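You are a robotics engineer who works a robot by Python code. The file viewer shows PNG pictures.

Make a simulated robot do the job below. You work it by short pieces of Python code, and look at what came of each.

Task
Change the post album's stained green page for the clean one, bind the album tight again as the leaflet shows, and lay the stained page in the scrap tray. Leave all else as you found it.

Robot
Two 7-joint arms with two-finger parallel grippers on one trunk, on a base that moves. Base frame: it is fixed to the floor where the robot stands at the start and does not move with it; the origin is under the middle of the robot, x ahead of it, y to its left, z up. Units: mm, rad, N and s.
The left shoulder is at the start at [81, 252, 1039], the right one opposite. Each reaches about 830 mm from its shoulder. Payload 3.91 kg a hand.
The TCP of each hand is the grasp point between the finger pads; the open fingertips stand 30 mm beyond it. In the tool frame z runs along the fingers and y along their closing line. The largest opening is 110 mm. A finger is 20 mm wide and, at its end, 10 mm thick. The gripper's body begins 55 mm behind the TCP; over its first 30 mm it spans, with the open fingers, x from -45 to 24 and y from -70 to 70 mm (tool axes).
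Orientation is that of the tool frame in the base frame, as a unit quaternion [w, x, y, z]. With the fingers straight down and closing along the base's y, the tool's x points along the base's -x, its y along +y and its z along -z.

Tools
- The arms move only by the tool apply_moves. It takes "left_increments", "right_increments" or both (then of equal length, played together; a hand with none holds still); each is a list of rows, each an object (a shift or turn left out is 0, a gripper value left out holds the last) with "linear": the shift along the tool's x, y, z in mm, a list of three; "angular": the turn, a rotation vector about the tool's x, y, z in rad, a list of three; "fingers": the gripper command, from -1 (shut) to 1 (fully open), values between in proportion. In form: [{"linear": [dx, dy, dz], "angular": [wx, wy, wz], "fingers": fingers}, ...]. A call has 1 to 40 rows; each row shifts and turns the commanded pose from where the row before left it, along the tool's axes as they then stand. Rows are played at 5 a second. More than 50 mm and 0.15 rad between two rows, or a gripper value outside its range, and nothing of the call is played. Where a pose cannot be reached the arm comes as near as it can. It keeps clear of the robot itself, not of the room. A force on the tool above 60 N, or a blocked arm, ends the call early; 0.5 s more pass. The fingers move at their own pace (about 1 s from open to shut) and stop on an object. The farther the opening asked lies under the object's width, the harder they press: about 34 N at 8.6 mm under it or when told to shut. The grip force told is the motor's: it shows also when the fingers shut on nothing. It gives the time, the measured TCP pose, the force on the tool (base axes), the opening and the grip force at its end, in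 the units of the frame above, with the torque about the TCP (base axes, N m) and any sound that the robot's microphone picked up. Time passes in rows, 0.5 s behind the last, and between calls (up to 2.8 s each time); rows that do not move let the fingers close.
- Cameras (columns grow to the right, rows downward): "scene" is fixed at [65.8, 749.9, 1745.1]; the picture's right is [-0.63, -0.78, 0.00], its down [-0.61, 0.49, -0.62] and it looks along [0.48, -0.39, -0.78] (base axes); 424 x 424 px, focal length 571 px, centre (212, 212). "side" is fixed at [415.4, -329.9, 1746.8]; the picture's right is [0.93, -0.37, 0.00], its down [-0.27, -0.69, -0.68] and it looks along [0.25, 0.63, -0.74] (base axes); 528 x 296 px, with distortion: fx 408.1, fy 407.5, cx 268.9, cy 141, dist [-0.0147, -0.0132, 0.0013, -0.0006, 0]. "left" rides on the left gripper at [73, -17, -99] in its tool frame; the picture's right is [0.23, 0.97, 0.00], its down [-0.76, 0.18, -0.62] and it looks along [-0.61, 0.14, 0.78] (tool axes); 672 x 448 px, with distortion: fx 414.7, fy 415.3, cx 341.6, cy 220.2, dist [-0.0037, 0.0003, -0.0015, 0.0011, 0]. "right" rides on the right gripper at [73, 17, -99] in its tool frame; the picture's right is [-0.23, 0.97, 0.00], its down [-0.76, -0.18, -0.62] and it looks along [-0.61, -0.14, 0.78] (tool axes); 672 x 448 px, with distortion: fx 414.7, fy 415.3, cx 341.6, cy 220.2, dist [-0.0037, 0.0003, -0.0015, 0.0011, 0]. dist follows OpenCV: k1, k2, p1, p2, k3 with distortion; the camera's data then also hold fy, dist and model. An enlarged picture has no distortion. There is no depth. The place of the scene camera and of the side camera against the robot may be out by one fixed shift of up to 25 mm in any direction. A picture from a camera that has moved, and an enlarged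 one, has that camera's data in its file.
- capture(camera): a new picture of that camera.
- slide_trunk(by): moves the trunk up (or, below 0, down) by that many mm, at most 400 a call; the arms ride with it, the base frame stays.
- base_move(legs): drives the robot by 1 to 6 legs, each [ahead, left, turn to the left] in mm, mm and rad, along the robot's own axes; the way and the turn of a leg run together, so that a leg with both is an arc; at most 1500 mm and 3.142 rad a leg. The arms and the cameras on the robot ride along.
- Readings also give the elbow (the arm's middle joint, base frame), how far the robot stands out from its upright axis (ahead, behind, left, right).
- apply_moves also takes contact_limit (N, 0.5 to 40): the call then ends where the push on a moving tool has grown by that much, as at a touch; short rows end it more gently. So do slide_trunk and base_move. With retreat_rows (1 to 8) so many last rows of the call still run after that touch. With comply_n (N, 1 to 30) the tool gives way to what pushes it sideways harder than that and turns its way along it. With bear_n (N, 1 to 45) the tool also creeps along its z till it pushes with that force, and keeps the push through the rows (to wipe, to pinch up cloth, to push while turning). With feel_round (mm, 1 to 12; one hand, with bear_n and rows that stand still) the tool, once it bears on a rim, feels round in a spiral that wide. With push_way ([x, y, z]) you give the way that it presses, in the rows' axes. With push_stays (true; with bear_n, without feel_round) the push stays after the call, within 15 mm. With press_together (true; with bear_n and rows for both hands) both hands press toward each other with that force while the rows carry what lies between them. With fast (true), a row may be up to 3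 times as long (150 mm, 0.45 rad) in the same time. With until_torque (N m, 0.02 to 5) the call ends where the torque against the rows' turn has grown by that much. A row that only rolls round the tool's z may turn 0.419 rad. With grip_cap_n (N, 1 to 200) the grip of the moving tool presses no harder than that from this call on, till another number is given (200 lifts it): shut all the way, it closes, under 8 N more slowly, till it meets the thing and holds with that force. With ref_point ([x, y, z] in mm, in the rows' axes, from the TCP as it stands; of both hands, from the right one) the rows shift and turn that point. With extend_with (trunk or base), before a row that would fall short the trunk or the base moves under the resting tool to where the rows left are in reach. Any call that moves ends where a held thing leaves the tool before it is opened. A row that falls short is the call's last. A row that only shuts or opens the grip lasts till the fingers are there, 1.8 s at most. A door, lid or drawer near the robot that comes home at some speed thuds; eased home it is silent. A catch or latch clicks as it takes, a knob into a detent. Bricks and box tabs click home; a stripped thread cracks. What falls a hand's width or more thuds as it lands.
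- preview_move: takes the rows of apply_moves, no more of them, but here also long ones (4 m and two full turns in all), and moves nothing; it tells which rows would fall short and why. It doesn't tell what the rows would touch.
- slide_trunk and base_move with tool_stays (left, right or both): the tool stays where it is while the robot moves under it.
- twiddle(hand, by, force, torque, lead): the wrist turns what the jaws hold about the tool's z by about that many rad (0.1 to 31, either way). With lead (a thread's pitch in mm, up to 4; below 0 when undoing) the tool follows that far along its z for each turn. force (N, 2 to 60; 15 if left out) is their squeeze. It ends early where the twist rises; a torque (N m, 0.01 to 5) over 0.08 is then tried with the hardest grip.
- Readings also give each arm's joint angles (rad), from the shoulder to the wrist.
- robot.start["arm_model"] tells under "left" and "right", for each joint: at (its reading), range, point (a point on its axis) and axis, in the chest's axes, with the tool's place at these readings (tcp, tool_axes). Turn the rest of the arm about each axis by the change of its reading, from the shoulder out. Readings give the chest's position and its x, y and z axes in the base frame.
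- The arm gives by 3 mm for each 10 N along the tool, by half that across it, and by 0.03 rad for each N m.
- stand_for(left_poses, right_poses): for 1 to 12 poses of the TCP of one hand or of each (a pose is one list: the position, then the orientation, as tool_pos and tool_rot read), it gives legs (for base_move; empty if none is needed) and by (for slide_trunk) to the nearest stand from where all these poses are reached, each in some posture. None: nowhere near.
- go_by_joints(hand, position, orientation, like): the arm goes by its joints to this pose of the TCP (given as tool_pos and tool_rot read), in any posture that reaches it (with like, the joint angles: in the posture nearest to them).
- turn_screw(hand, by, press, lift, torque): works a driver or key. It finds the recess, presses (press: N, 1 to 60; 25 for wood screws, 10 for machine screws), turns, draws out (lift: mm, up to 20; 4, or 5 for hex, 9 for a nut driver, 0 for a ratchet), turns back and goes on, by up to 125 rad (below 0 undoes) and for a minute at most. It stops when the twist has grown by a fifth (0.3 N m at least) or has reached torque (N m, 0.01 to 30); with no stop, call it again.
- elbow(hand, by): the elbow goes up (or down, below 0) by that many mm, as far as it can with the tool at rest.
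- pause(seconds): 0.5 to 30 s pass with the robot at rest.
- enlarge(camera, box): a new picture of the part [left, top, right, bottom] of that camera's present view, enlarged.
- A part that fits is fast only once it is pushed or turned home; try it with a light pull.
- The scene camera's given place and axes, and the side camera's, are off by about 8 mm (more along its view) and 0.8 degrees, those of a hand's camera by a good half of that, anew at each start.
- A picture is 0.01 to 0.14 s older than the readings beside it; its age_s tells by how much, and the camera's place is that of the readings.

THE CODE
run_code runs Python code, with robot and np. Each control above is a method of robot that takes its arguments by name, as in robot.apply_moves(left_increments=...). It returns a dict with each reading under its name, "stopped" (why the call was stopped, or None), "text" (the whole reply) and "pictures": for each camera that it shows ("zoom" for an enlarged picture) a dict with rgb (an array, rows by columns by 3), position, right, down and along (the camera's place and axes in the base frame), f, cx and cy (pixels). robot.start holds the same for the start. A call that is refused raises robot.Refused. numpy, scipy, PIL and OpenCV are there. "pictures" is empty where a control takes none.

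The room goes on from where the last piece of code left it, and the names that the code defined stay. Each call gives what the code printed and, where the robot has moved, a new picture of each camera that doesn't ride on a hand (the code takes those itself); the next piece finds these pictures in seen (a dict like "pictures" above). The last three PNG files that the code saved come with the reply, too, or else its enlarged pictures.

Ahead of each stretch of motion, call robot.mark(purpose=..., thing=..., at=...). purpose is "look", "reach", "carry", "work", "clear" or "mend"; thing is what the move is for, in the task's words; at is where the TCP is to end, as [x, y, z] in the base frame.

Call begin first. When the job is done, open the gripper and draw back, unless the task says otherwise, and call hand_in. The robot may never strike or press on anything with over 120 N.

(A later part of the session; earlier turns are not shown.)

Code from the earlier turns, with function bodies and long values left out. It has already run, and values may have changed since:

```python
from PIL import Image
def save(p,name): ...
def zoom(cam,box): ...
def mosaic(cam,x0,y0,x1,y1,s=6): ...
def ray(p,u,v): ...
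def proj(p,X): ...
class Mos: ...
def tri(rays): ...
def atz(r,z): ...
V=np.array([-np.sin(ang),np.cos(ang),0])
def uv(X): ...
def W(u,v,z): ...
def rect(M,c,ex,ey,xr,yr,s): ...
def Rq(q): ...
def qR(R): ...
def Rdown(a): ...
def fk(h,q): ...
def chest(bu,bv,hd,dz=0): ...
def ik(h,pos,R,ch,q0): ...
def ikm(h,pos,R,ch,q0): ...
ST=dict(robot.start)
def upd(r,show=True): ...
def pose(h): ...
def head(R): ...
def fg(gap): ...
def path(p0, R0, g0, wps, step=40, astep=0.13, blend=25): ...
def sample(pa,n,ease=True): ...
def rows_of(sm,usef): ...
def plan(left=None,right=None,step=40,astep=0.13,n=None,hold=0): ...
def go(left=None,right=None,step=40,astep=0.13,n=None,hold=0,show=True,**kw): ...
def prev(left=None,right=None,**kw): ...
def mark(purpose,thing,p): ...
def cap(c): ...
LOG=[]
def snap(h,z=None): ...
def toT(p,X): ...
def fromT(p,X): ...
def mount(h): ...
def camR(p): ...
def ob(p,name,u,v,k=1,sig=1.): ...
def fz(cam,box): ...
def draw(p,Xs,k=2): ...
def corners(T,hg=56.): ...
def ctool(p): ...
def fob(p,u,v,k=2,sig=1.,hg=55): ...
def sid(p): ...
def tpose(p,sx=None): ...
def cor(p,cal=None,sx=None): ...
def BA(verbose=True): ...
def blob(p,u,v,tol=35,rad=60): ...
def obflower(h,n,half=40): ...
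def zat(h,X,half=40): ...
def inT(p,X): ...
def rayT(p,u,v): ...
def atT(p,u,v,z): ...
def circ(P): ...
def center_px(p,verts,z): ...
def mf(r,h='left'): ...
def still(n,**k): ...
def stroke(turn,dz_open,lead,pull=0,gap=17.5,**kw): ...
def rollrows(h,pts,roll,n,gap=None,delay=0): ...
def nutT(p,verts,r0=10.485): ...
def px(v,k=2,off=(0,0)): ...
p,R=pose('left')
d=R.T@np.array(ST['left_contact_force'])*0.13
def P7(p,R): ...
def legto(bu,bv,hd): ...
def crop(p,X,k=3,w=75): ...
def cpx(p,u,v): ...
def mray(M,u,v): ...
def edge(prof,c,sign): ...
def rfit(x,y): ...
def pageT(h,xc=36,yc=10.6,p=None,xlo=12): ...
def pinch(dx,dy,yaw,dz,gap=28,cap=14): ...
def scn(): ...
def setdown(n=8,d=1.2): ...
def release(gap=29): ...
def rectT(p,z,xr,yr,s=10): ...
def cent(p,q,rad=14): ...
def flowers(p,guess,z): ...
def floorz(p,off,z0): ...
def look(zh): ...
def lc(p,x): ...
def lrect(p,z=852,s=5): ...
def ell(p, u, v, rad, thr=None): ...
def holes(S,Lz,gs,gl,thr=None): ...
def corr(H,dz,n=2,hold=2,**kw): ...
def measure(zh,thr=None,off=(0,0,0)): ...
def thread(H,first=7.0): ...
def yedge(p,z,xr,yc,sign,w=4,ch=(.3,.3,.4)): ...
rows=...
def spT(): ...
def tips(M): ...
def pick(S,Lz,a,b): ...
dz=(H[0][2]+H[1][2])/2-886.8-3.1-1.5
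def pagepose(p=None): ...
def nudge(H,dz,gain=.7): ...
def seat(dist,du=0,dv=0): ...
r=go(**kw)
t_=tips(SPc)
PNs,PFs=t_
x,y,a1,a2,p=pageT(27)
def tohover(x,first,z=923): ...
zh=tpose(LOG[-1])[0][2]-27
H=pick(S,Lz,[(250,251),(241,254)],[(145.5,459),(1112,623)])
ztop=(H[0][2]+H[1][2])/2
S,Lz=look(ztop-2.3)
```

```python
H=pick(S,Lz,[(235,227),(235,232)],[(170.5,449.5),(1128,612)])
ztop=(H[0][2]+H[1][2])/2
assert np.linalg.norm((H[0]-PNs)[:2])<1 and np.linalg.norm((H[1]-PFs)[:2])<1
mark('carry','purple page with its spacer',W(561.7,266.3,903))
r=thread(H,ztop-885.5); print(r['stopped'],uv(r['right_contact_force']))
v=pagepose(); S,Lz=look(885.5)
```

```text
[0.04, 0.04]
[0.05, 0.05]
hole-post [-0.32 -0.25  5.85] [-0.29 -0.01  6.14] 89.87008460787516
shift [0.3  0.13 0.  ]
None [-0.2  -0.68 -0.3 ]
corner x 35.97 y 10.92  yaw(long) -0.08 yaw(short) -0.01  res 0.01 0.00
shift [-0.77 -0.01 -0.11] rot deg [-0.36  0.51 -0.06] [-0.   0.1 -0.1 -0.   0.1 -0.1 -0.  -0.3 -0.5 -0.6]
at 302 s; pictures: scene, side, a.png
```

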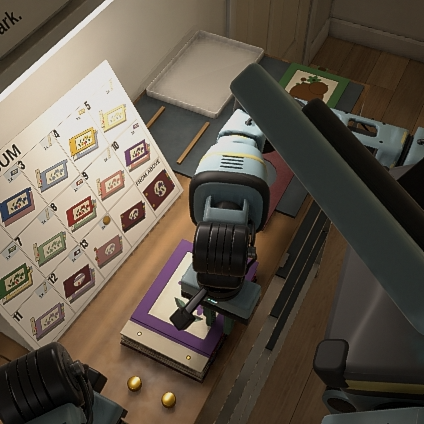

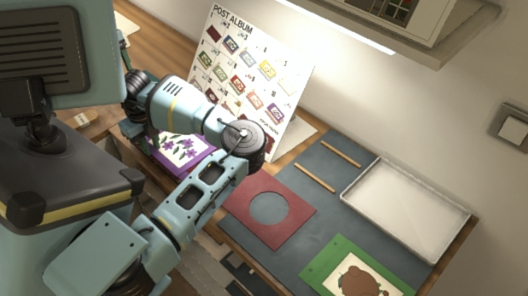

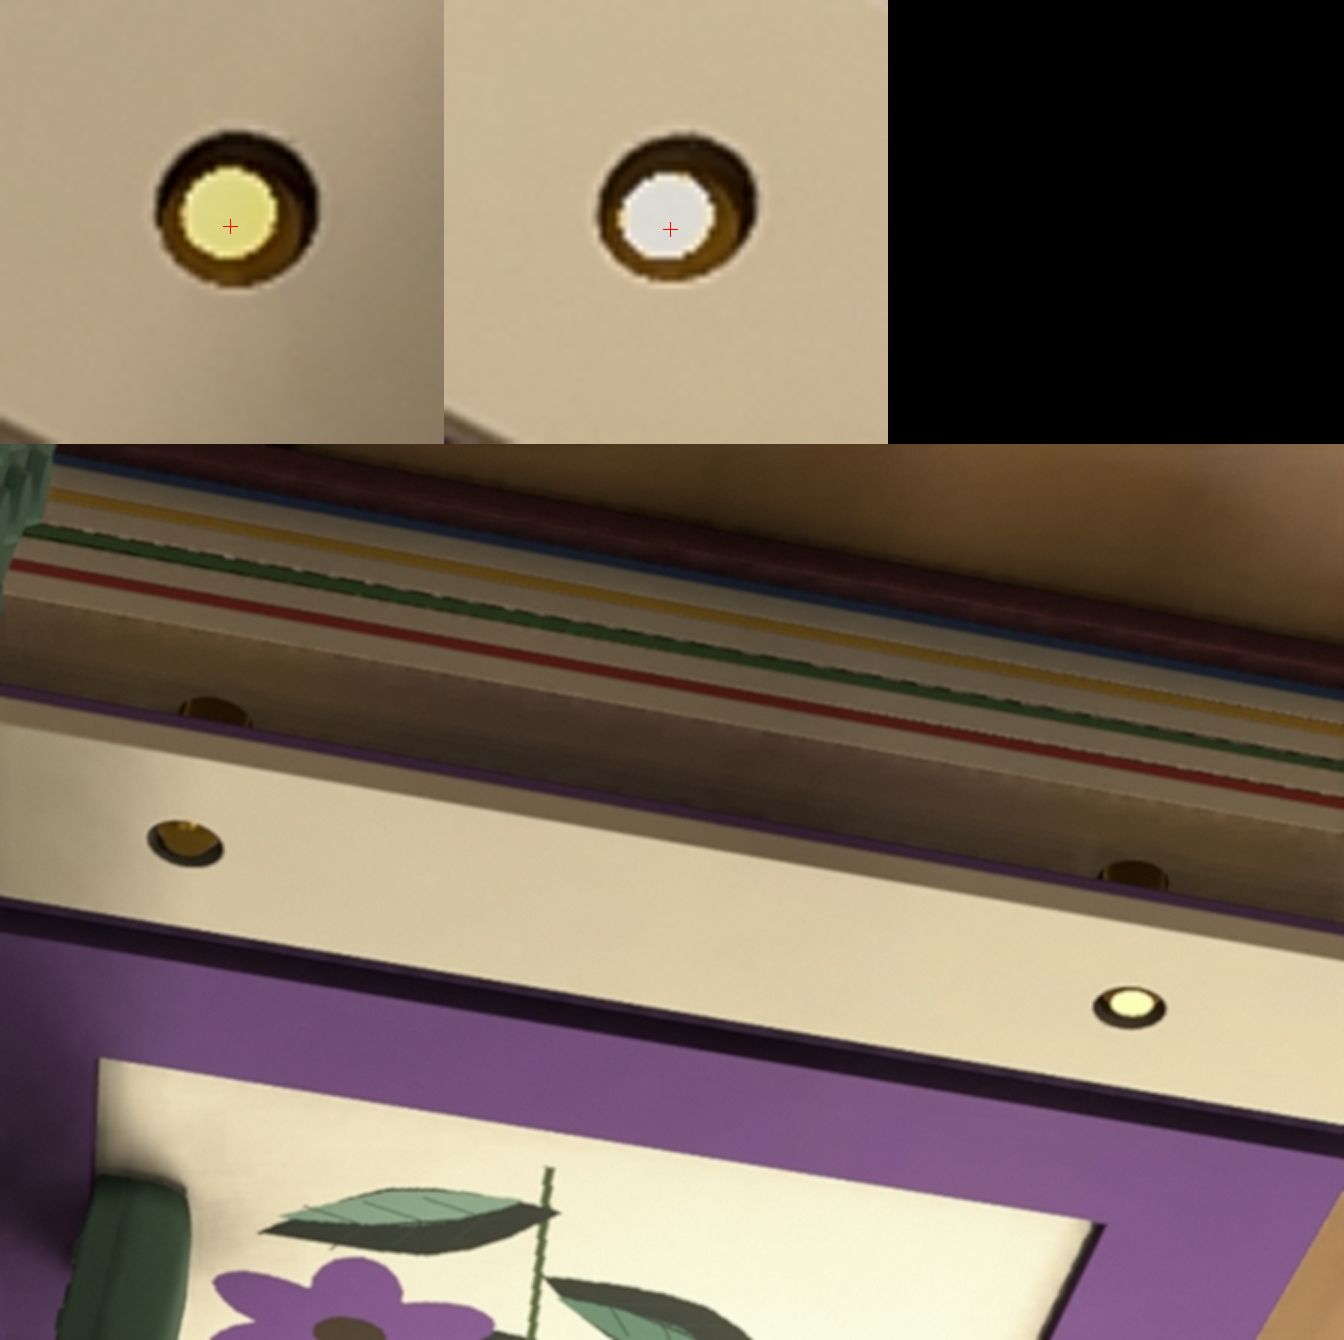

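```python
H=pick(S,Lz,[(237,209),(234,208)],[(186,399),(1129.5,563.5)])
ztop=(H[0][2]+H[1][2])/2; d=uv((PNs+PFs)/2-(H[0]+H[1])/2); print(d)
assert np.abs(d[:2]).max()<.7
r=seat(ztop-876.3,.9*d[0],.9*d[1])
v=pagepose(); S,Lz=look(876.5)
```

```text
[0.01, 0.01]
[0.03, 0.03]
hole-post [-0.15 -0.41 -0.23] [-0.26 -0.52  0.1 ] 89.73164600842125
[0.21 0.46 0.07]
stopped in row 3 (right hand): the force on the tool changed by as much as was asked; the commanded pose now lies on the row's line, as far along as the tool got [560.67 265.61 910.8 ] [-0.51  0.34 -0.6 ] [0.0, 0.06, 0.01]
corner x 35.76 y 10.91  yaw(long) -0.10 yaw(short) 0.02  res 0.01 0.01
shift [-0.82 -0.02 -0.02] rot deg [-0.21  1.32 -0.02] [ 0.   0.1 -0.1 -0.1  0.  -0.  -0.1 -0.  -0.2 -0.4]
at 303 s; pictures: scene, side, a.png
```

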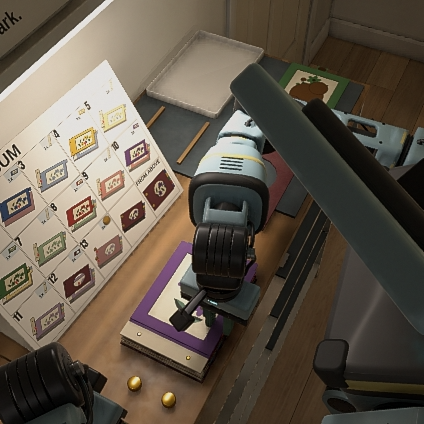

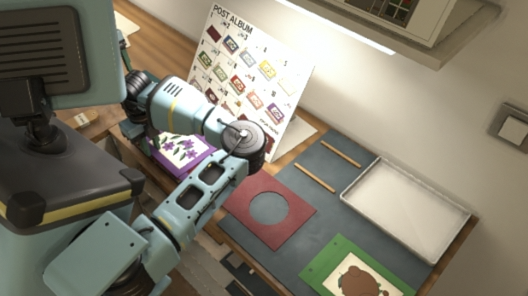

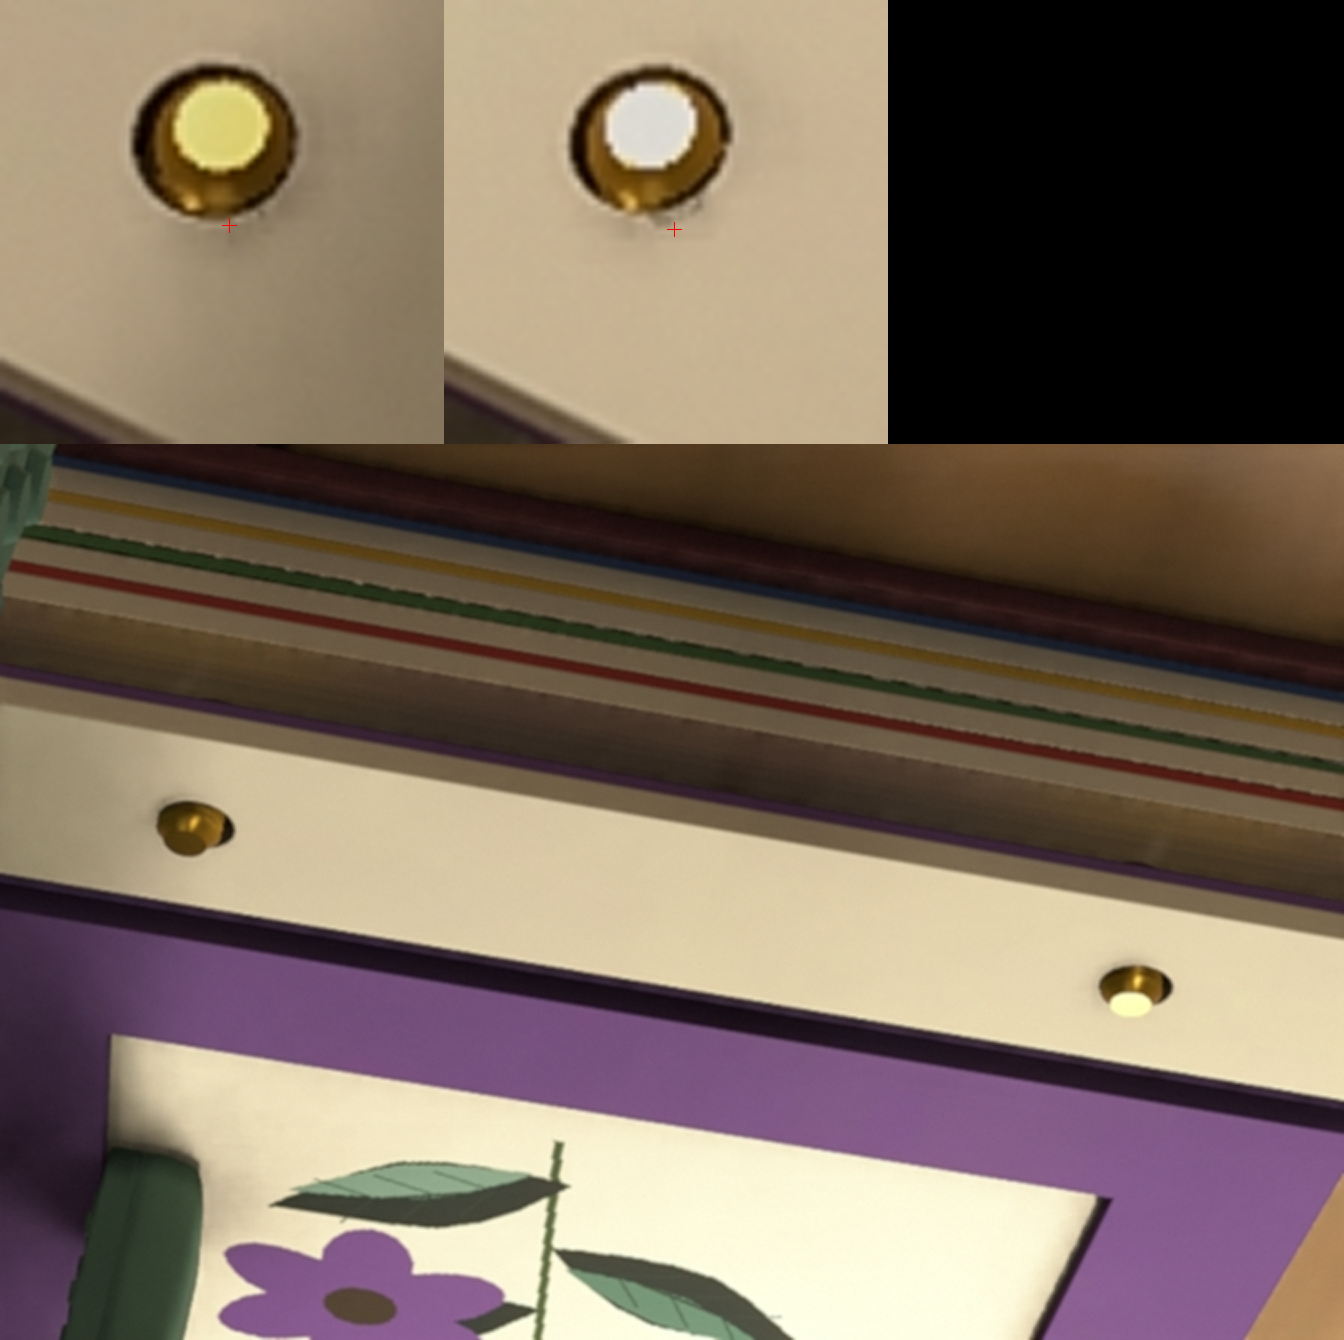

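```python
H=pick(S,Lz,[(215,141),(206,140)],[(196,380),(1135.5,542)])
ztop=(H[0][2]+H[1][2])/2
mark('mend','purple page with its spacer',W(560.3,265.6,909))
nudge(H,1.5,.85); v=pagepose(); S,Lz=look(ztop-1.5)
```

```text
[0.03, 0.03]
[0.04, 0.04]
hole-post [ 0.48 -0.13 -2.36] [ 0.48 -0.26 -2.35] 89.8430252132201
shift [-0.41  0.17  0.  ]
corner x 35.76 y 10.91  yaw(long) -0.08 yaw(short) 0.02  res 0.01 0.00
shift [-0.81 -0.02 -0.  ] rot deg [-0.21  1.33 -0.02] [ 0.1  0.1 -0.1 -0.1  0.  -0.1 -0.1 -0.  -0.2 -0.4]
at 304 s; pictures: scene, side, a.png
```

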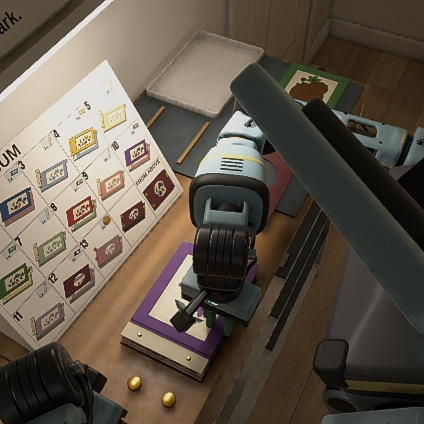

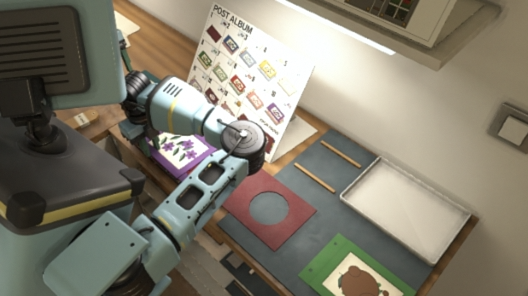

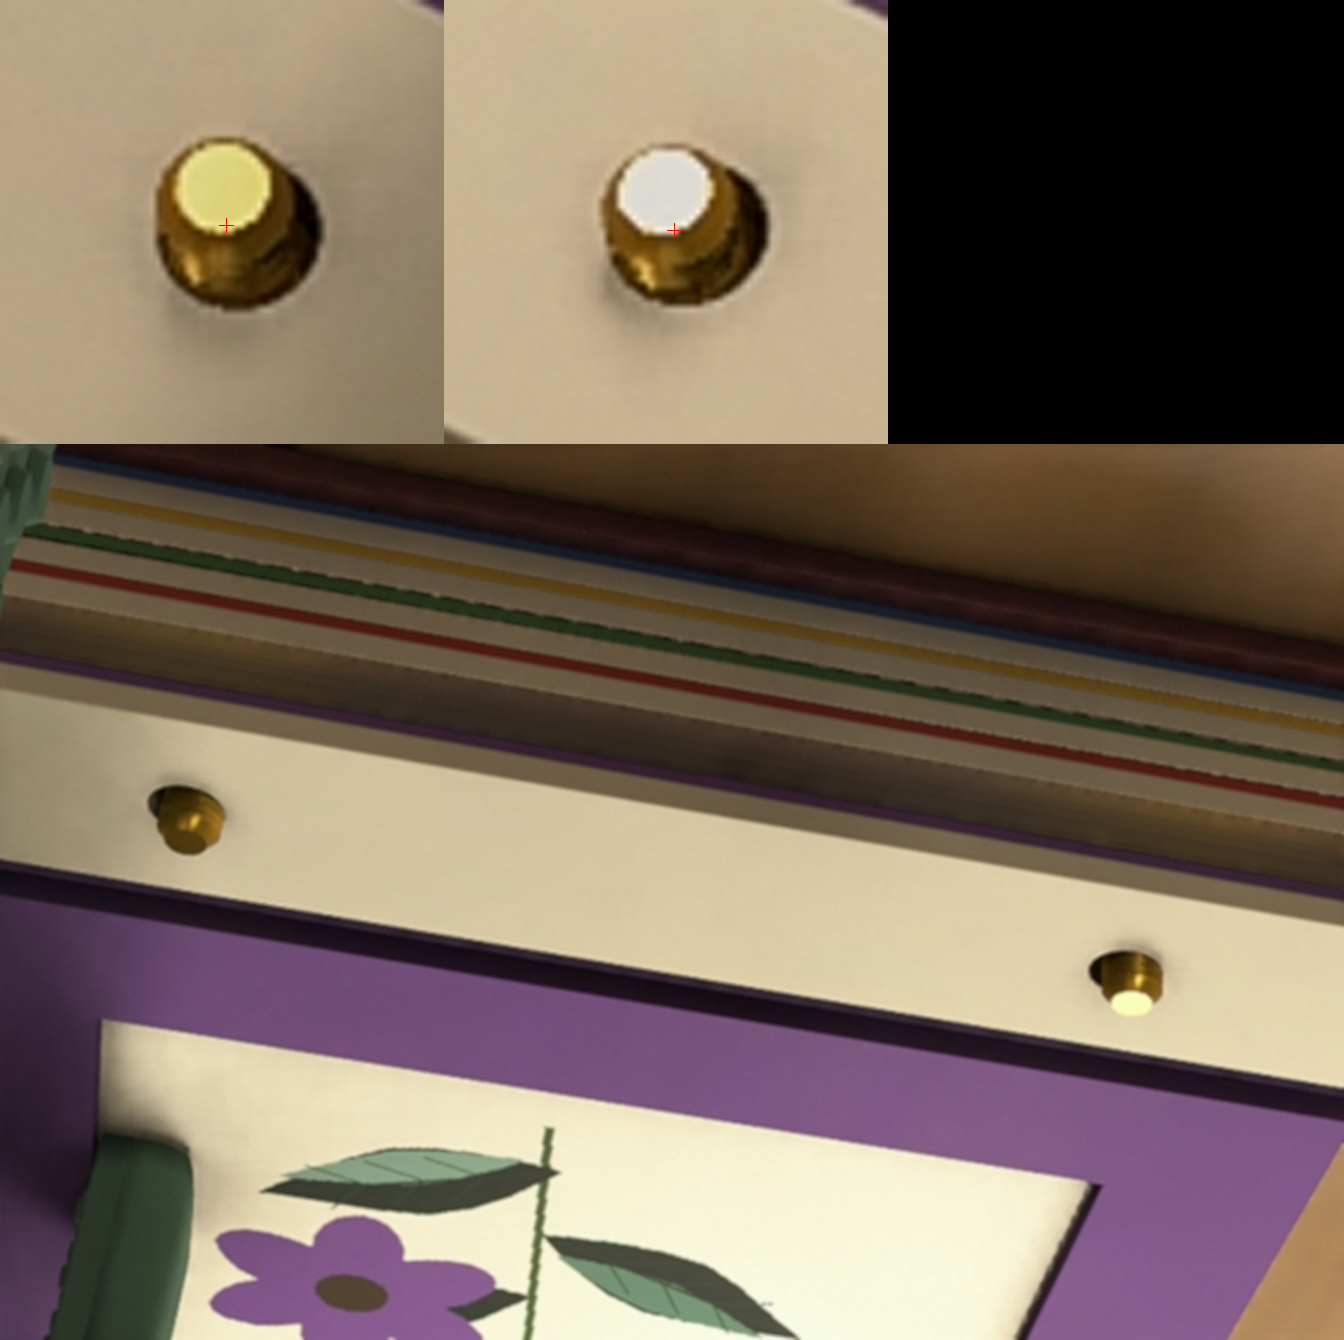

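```python
mark('carry','purple page with its spacer',W(560.5,265.8,903))
r=seat(ztop-1.5-876.3-1.5,.3,0)
v=pagepose(); S,Lz=look(876.5)
```

```text
stopped in row 6 (right hand): the force on the tool changed by as much as was asked; the commanded pose now lies on the row's line, as far along as the tool got [559.36 266.09 902.8 ] [0.41 0.91 0.  ] [-0.1, -0.04, 0.03]
corner x 35.93 y 10.96  yaw(long) -0.01 yaw(short) 0.01  res 0.01 0.00
shift [-0.87 -0.02 -0.03] rot deg [-0.09  0.42 -0.01] [-0.1  0.1  0.  -0.   0.1 -0.  -0.1 -0.1 -0.1 -0.2]
at 306 s; pictures: scene, side, a.png
```

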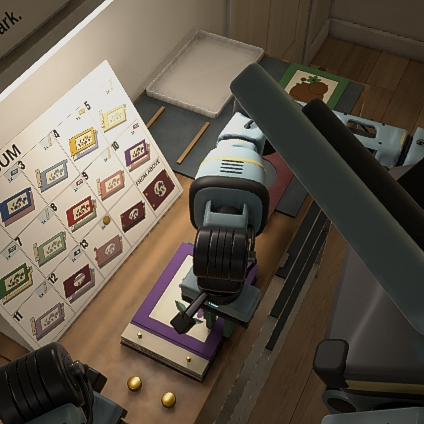

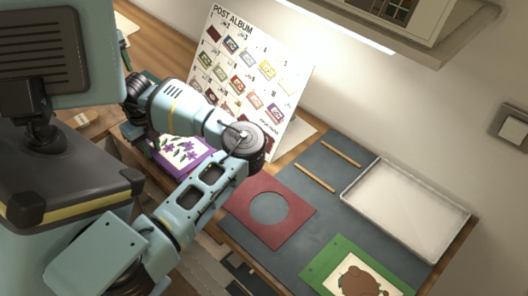

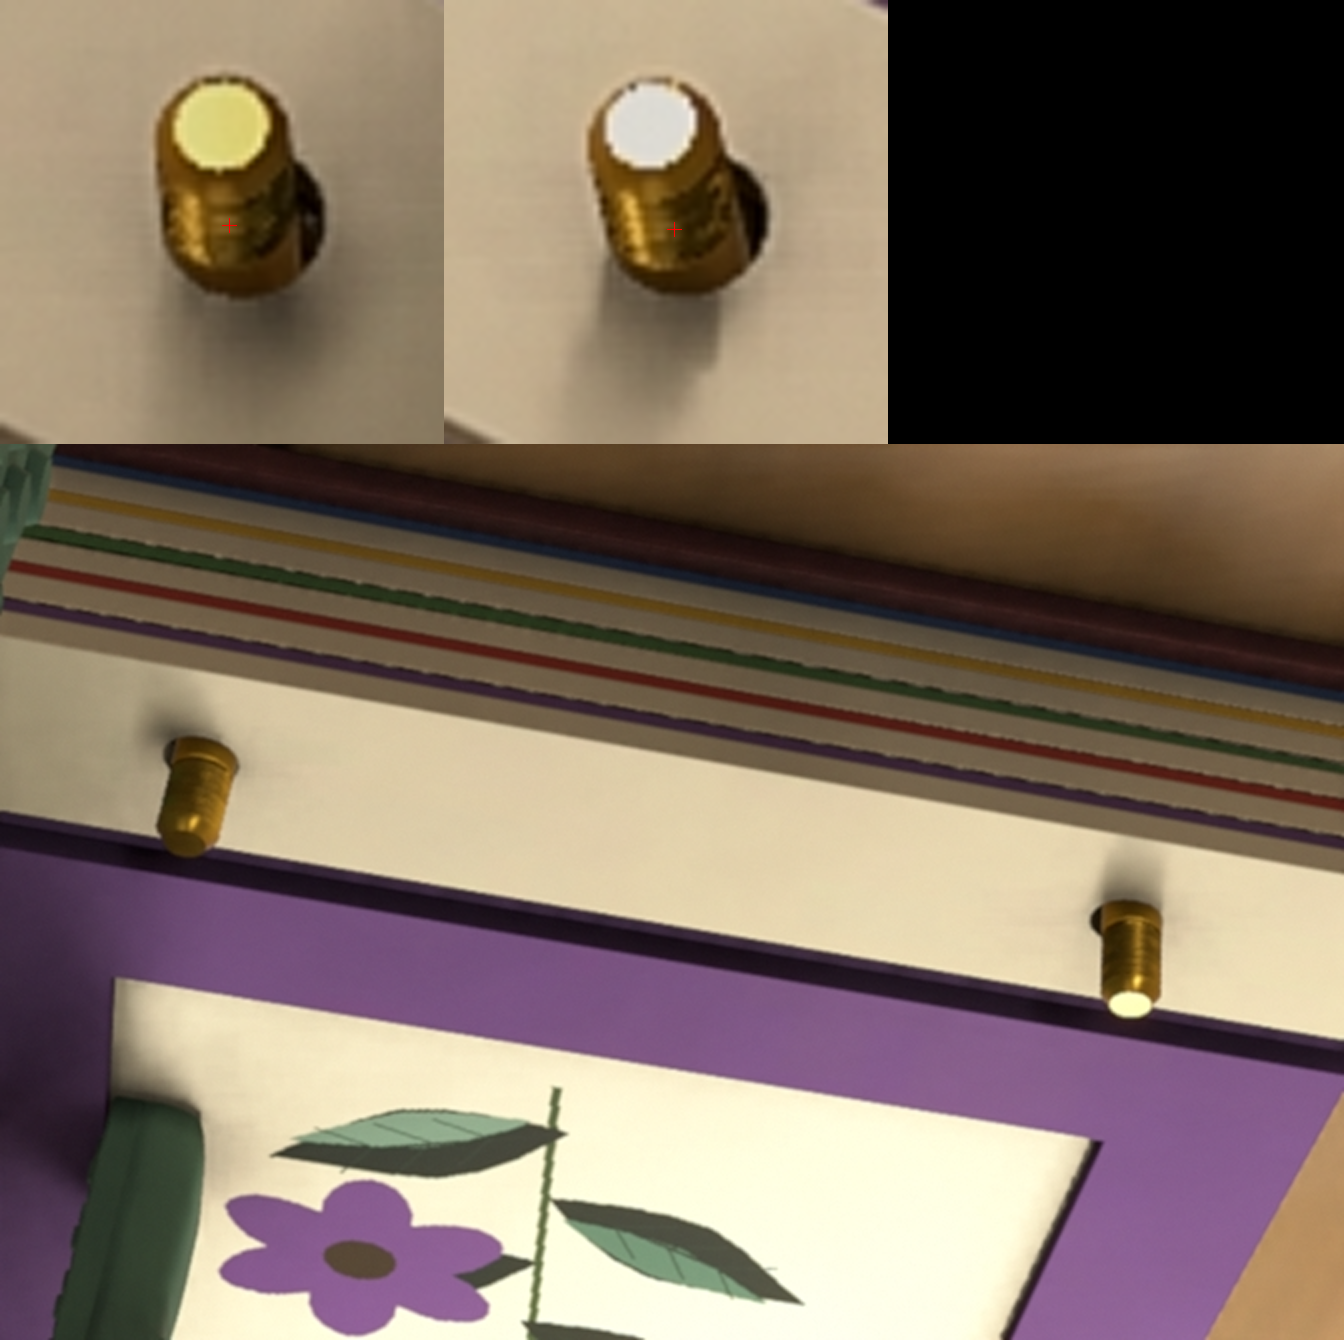

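```python
mark('clear','purple page',W(560,266,918))
release()
pP=W(658.8,2.5,900)
mark('reach','album cover',pP)
kw=dict(right=[(W(568,240,932),Rdown(-82),45),(W(652,18,922),Rdown(-3),88),(pP,Rdown(.6),88)],step=36,astep=.135,hold=2)
r=go(**kw)
RC3=snap('right'); h=tpose(RC3)[0][2]-861.2; print(h)
im,xs,ys=rectT(RC3,h,(-85,60),(-70,70),7); Image.fromarray(im[::-1]).save('a.png')
SPc=scn(); t_=tips(SPc); SPc.save('b.png')
```

```text
t 310.4 stopped: None
  left [621.62 505.81 999.3 ] a=-90.08 tilt [ -0.03 -11.95] F [ 0.43 -0.74  1.  ] T [0.01, -0.02, -0.03] gap 75.2 grip 0.0
  right [658.27   1.33 898.1 ] a=0.52 tilt [-0.2   0.16] F [ 0.36 -0.16 -0.6 ] T [0.0, 0.03, -0.02] gap 87.5 grip 0.1
   ["right joints allow a turn about the tool's z of: [4.712, -1.047]"]
36.95425452102859
tip [578.26 339.74 886.8 ] [ 0.01 -0.    0.  ] 171.16666666666666
tip [668.99 339.69 886.8 ] [ 0.91 -0.86  0.  ] 302.8611111111111
at 310 s; pictures: scene, side, a.png, b.png
```

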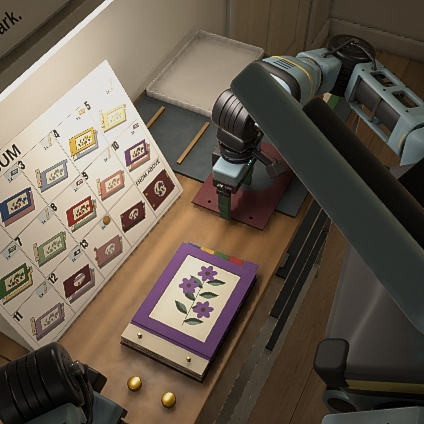

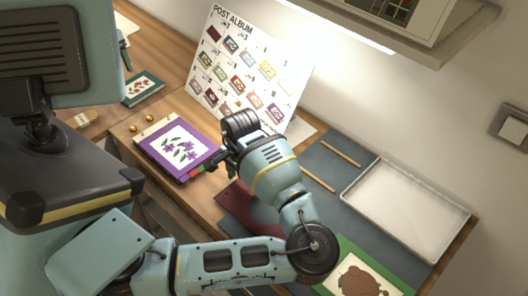

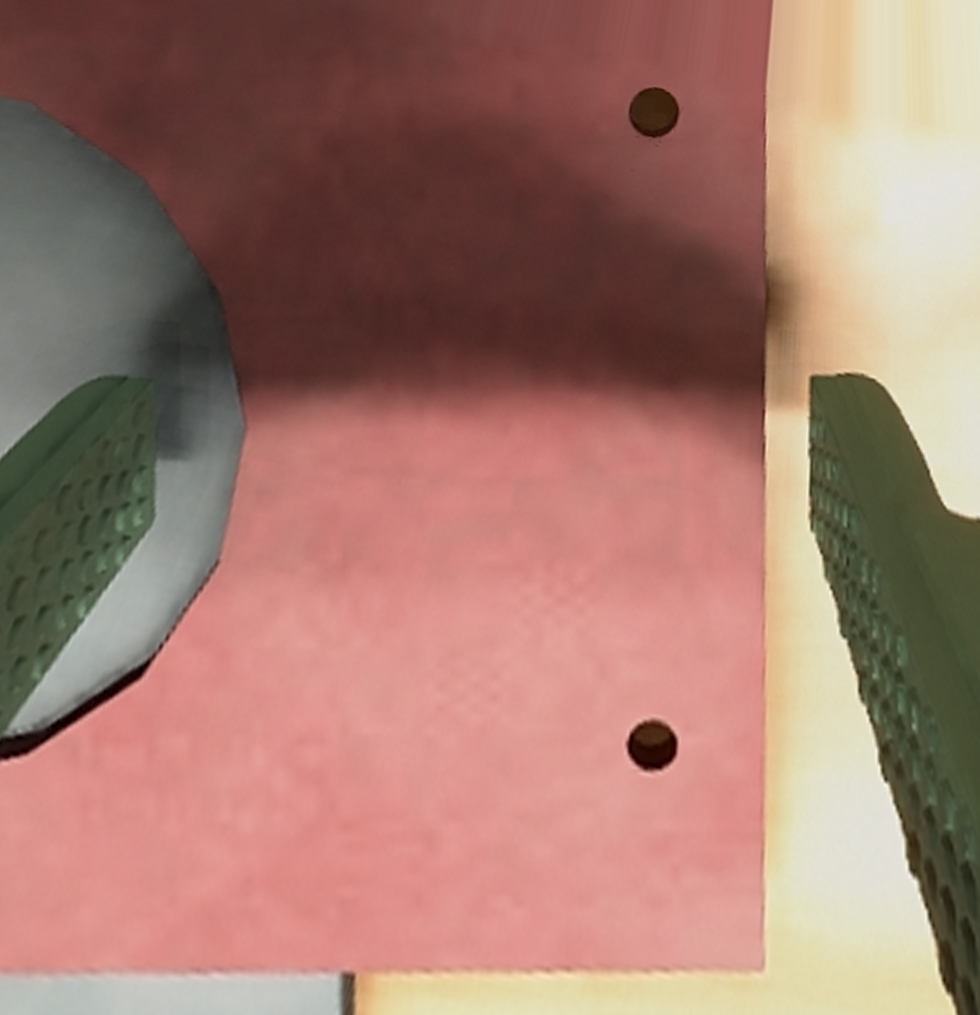

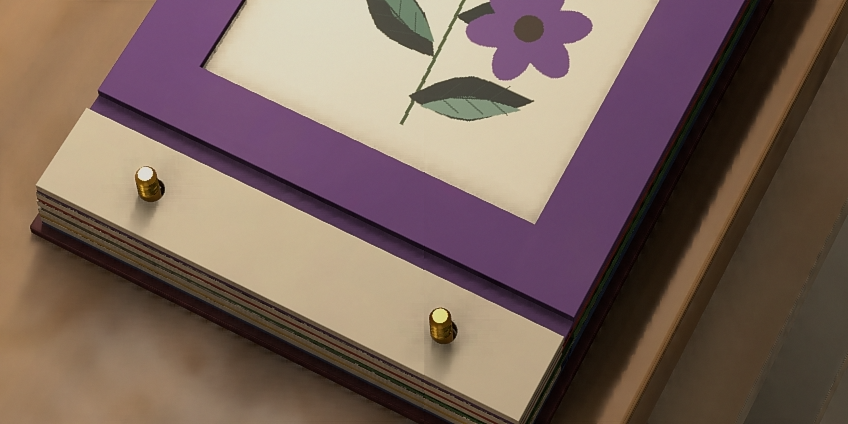

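```python
mark('reach','album cover',W(659.2,2.5,888))
pinch(-.8,1.15,0.002,9.3,gap=83,cap=16)
assert 74<ST['right_finger_gap']<77.5
def covholes(z=27):
    out=[]
    for X in([45,22,z],[-45,22,z]):
        t,R=pose('right'); p=zat('right',t+R@X,38); t,R=tpose(p); q=proj(cor(p),t+R@X)[0]; out.append(p)
    return out
RC4=snap('right'); im,xs,ys=rectT(RC4,27,(-60,60),(-45,45),7); Image.fromarray(im[::-1]).save('b.png')
first=pose('right')[0]; pH=W(623.3,318,921)
mark('carry','album cover',pH)
kw=dict(right=[(first+[0,0,12],None,None),(first+W(-3,30,36),None,None),(W(627,285,933),Rdown(.55),None),(W(623.5,317,928),None,None),(pH,None,None)],step=32,hold=2)
r=robot.preview_move(**plan(**kw))['text']; assert r.startswith('every'),r
go(**kw); p=snap('right'); zh=tpose(p)[0][2]-27; S,Lz=look(zh)
```

```text
None [659.53   3.4  887.2 ] [ 0.27 -0.12  2.  ]
t 314.0 stopped: None
  left [621.53 505.85 999.3 ] a=-90.08 tilt [ -0.03 -11.95] F [-0.44 -0.24 -0.1 ] T [-0.01, -0.04, 0.03] gap 75.2 grip 0.1
  right [659.82   2.82 889.1 ] a=0.52 tilt [-0.11  0.02] F [ 0.09 -1.25  2.  ] T [-0.13, -0.1, -0.02] gap 75.3 grip 15.8
   ["right joints allow a turn about the tool's z of: [4.712, -1.047]"]
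[ 0.14 -0.48  2.82]
t 317.1 stopped: None
  left [621.62 505.81 999.2 ] a=-90.08 tilt [ -0.03 -11.95] F [-0.44 -0.24  0.2 ] T [-0.04, 0.01, 0.01] gap 75.2 grip 0.1
  right [622.93 319.9  918.8 ] a=0.52 tilt [-0.29  0.29] F [-0.59  0.16 -1.3 ] T [0.04, 0.02, -0.03] gap 75.1 grip 16.6
   ["right joints allow a turn about the tool's z of: [4.538, -1.396]"]
at 317 s; pictures: scene, side, b.png, a.png
```

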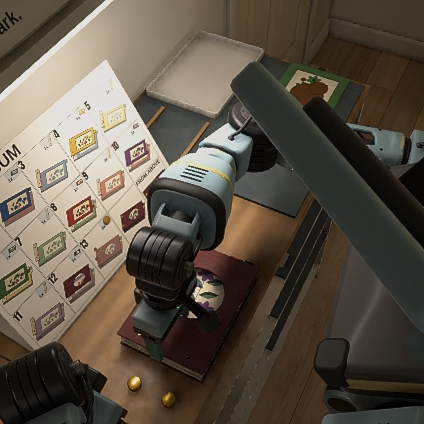

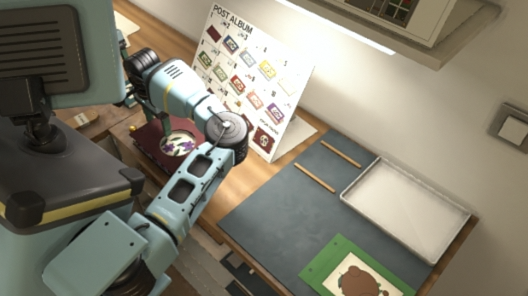

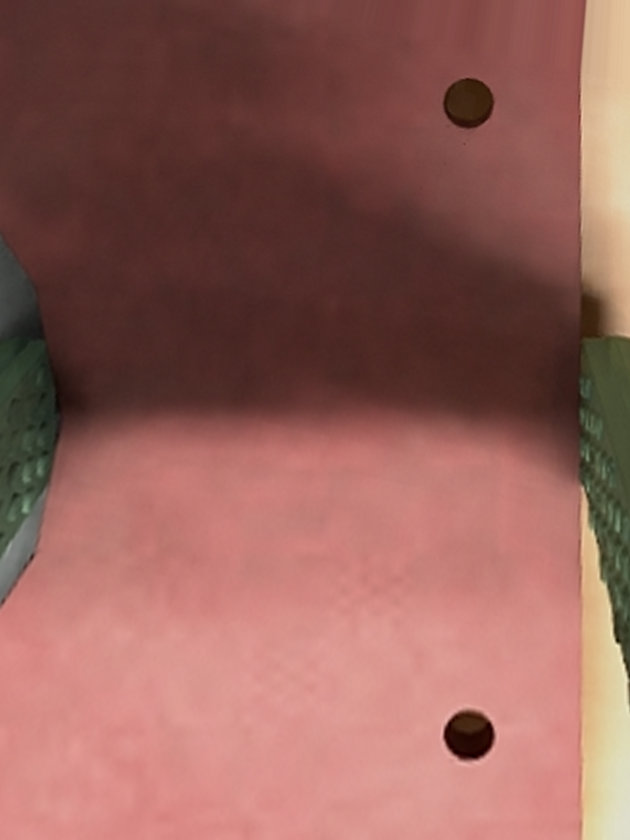

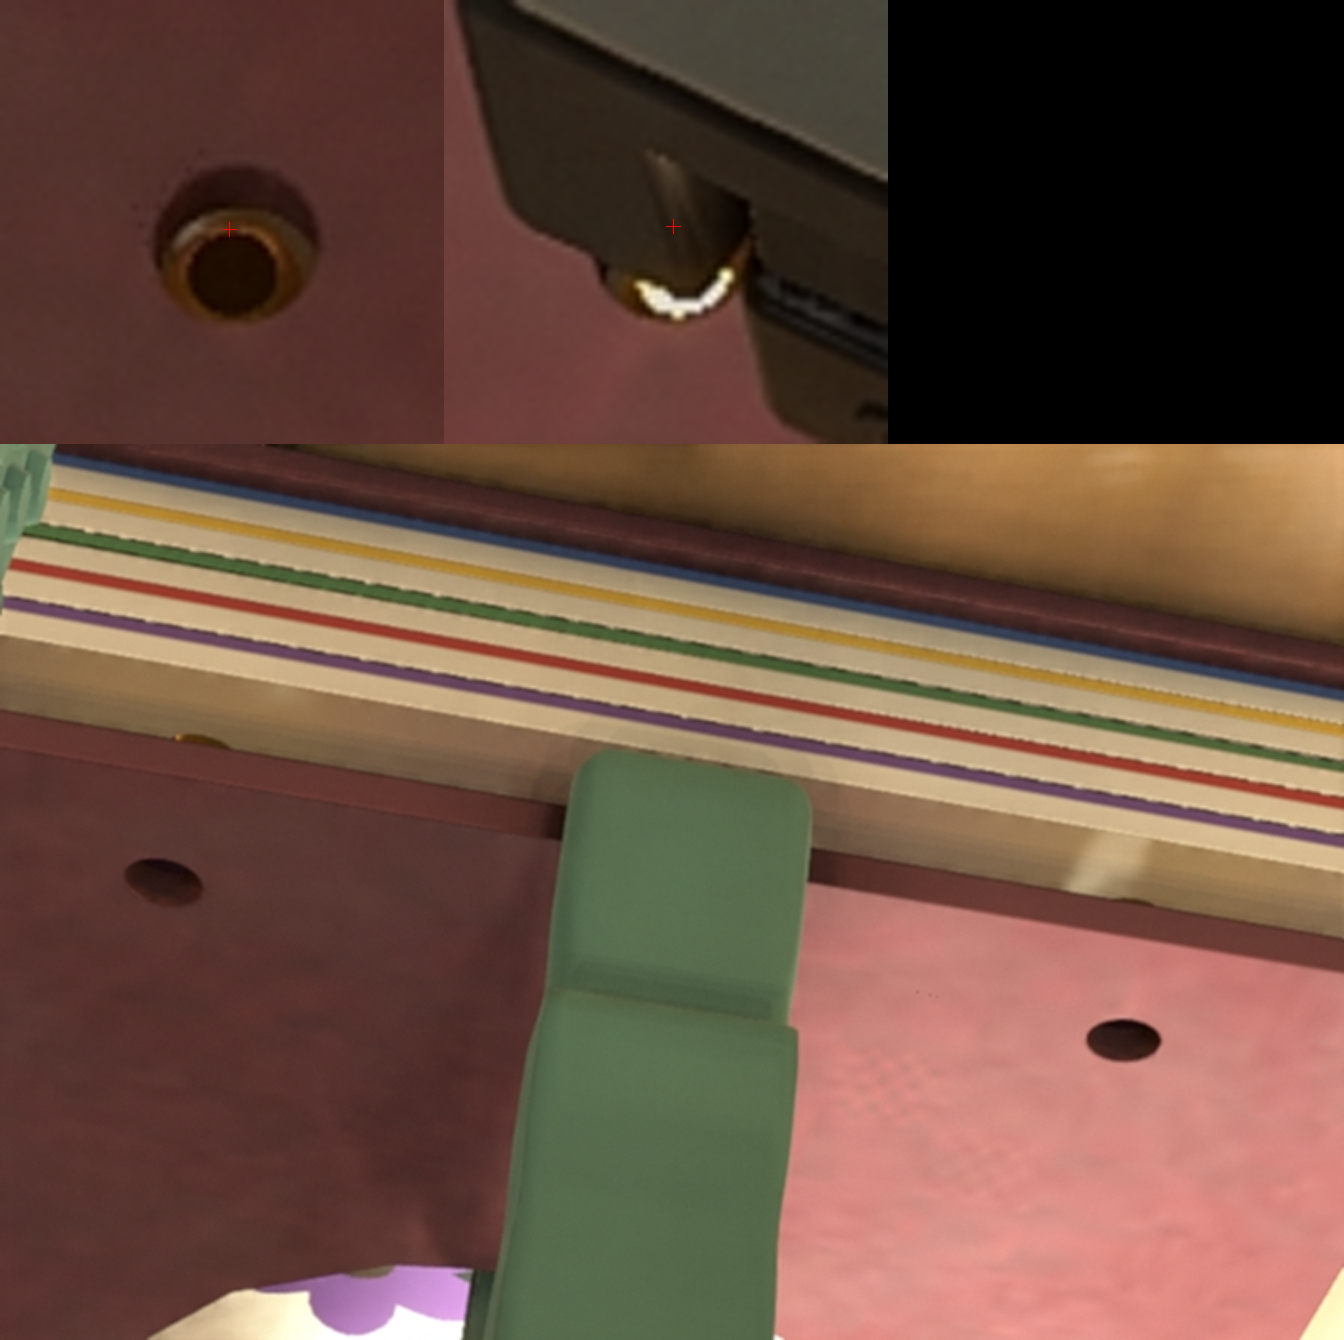

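```python
H=pick(S,Lz,[(237,244),(235,246)],[(164,438),(1124,596)])
ztop=(H[0][2]+H[1][2])/2
assert np.linalg.norm((H[0]-PNs)[:2])<1.4 and np.linalg.norm((H[1]-PFs)[:2])<1.4
mark('carry','album cover',W(623.6,318.8,905.5))
r=thread(H,ztop-885.8); print(r['stopped'],uv(r['right_contact_force']))
S,Lz=look(885.8)
```

```text
[0.08, 0.08]
[0.01, 0.01]
hole-post [-0.87  0.81  5.5 ] [-0.91  0.91  5.03] 89.7940753386104
shift [ 0.89 -0.86  0.  ]
None [ 0.04  0.09 -0.4 ]
at 319 s; pictures: scene, side, a.png
```

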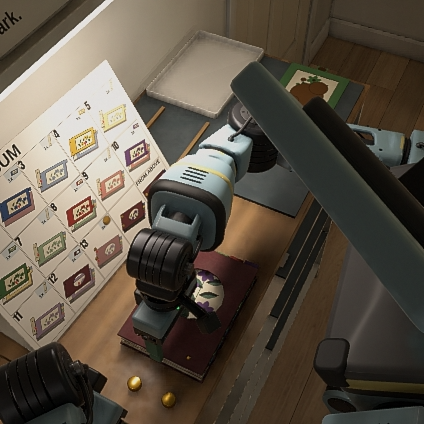

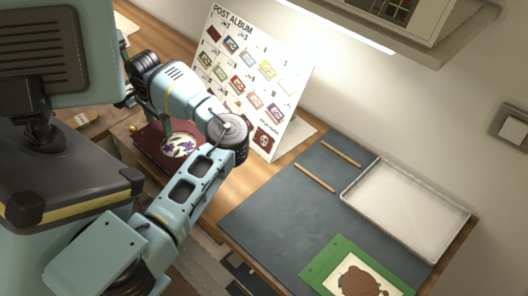

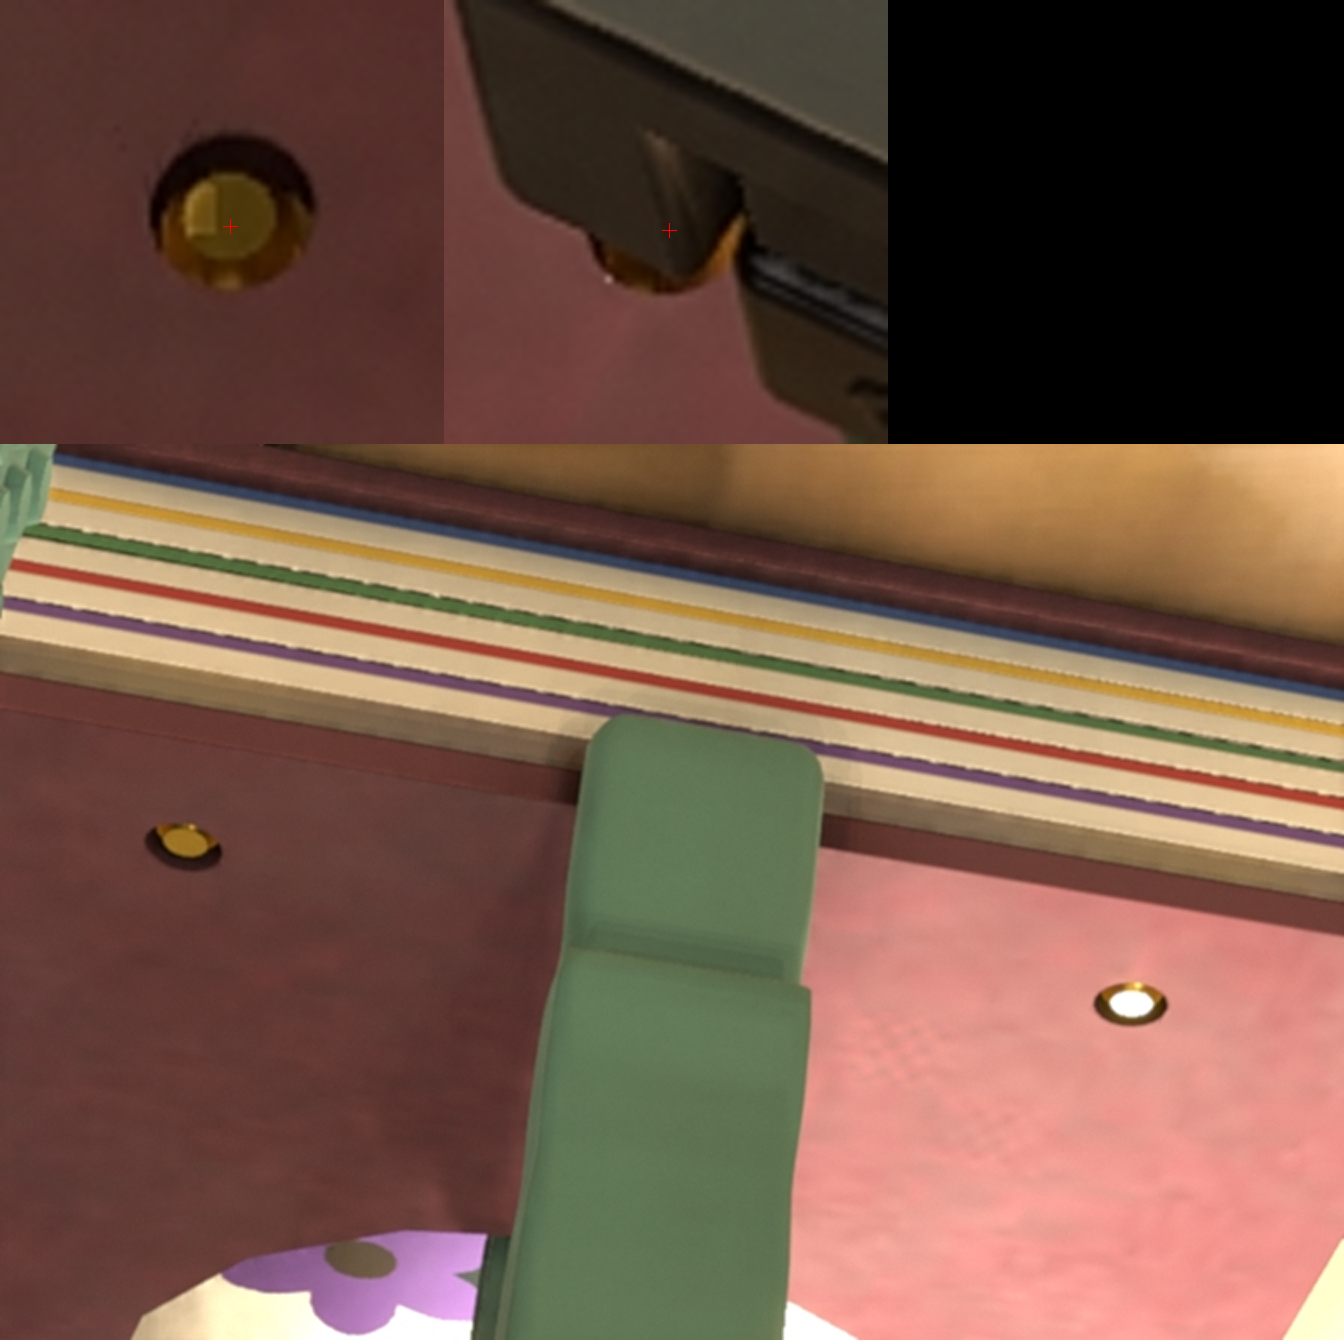

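```python
H=pick(S,Lz,[(232,212),(224,219)],[(184,402),(1131,559.5)])
ztop=(H[0][2]+H[1][2])/2; d=uv((PNs+PFs)/2-(H[0]+H[1])/2); print(d)
assert np.abs(d[:2]).max()<.5
r=seat(ztop-879.5,.5*d[0],.5*d[1])
S,Lz=look(879.5)
```

```text
[0.05, 0.05]
[0.09, 0.09]
hole-post [-0.11 -0.08  0.44] [-0.02 -0.05 -0.01] 89.93482536751254
[ 0.07  0.07 -0.22]
stopped in row 4 (right hand): the force on the tool changed by as much as was asked; the commanded pose now lies on the row's line, as far along as the tool got [623.73 317.78 908.6 ] [0.89 0.04 0.6 ] [0.05, 0.08, -0.03]
at 320 s; pictures: scene, side, a.png
```

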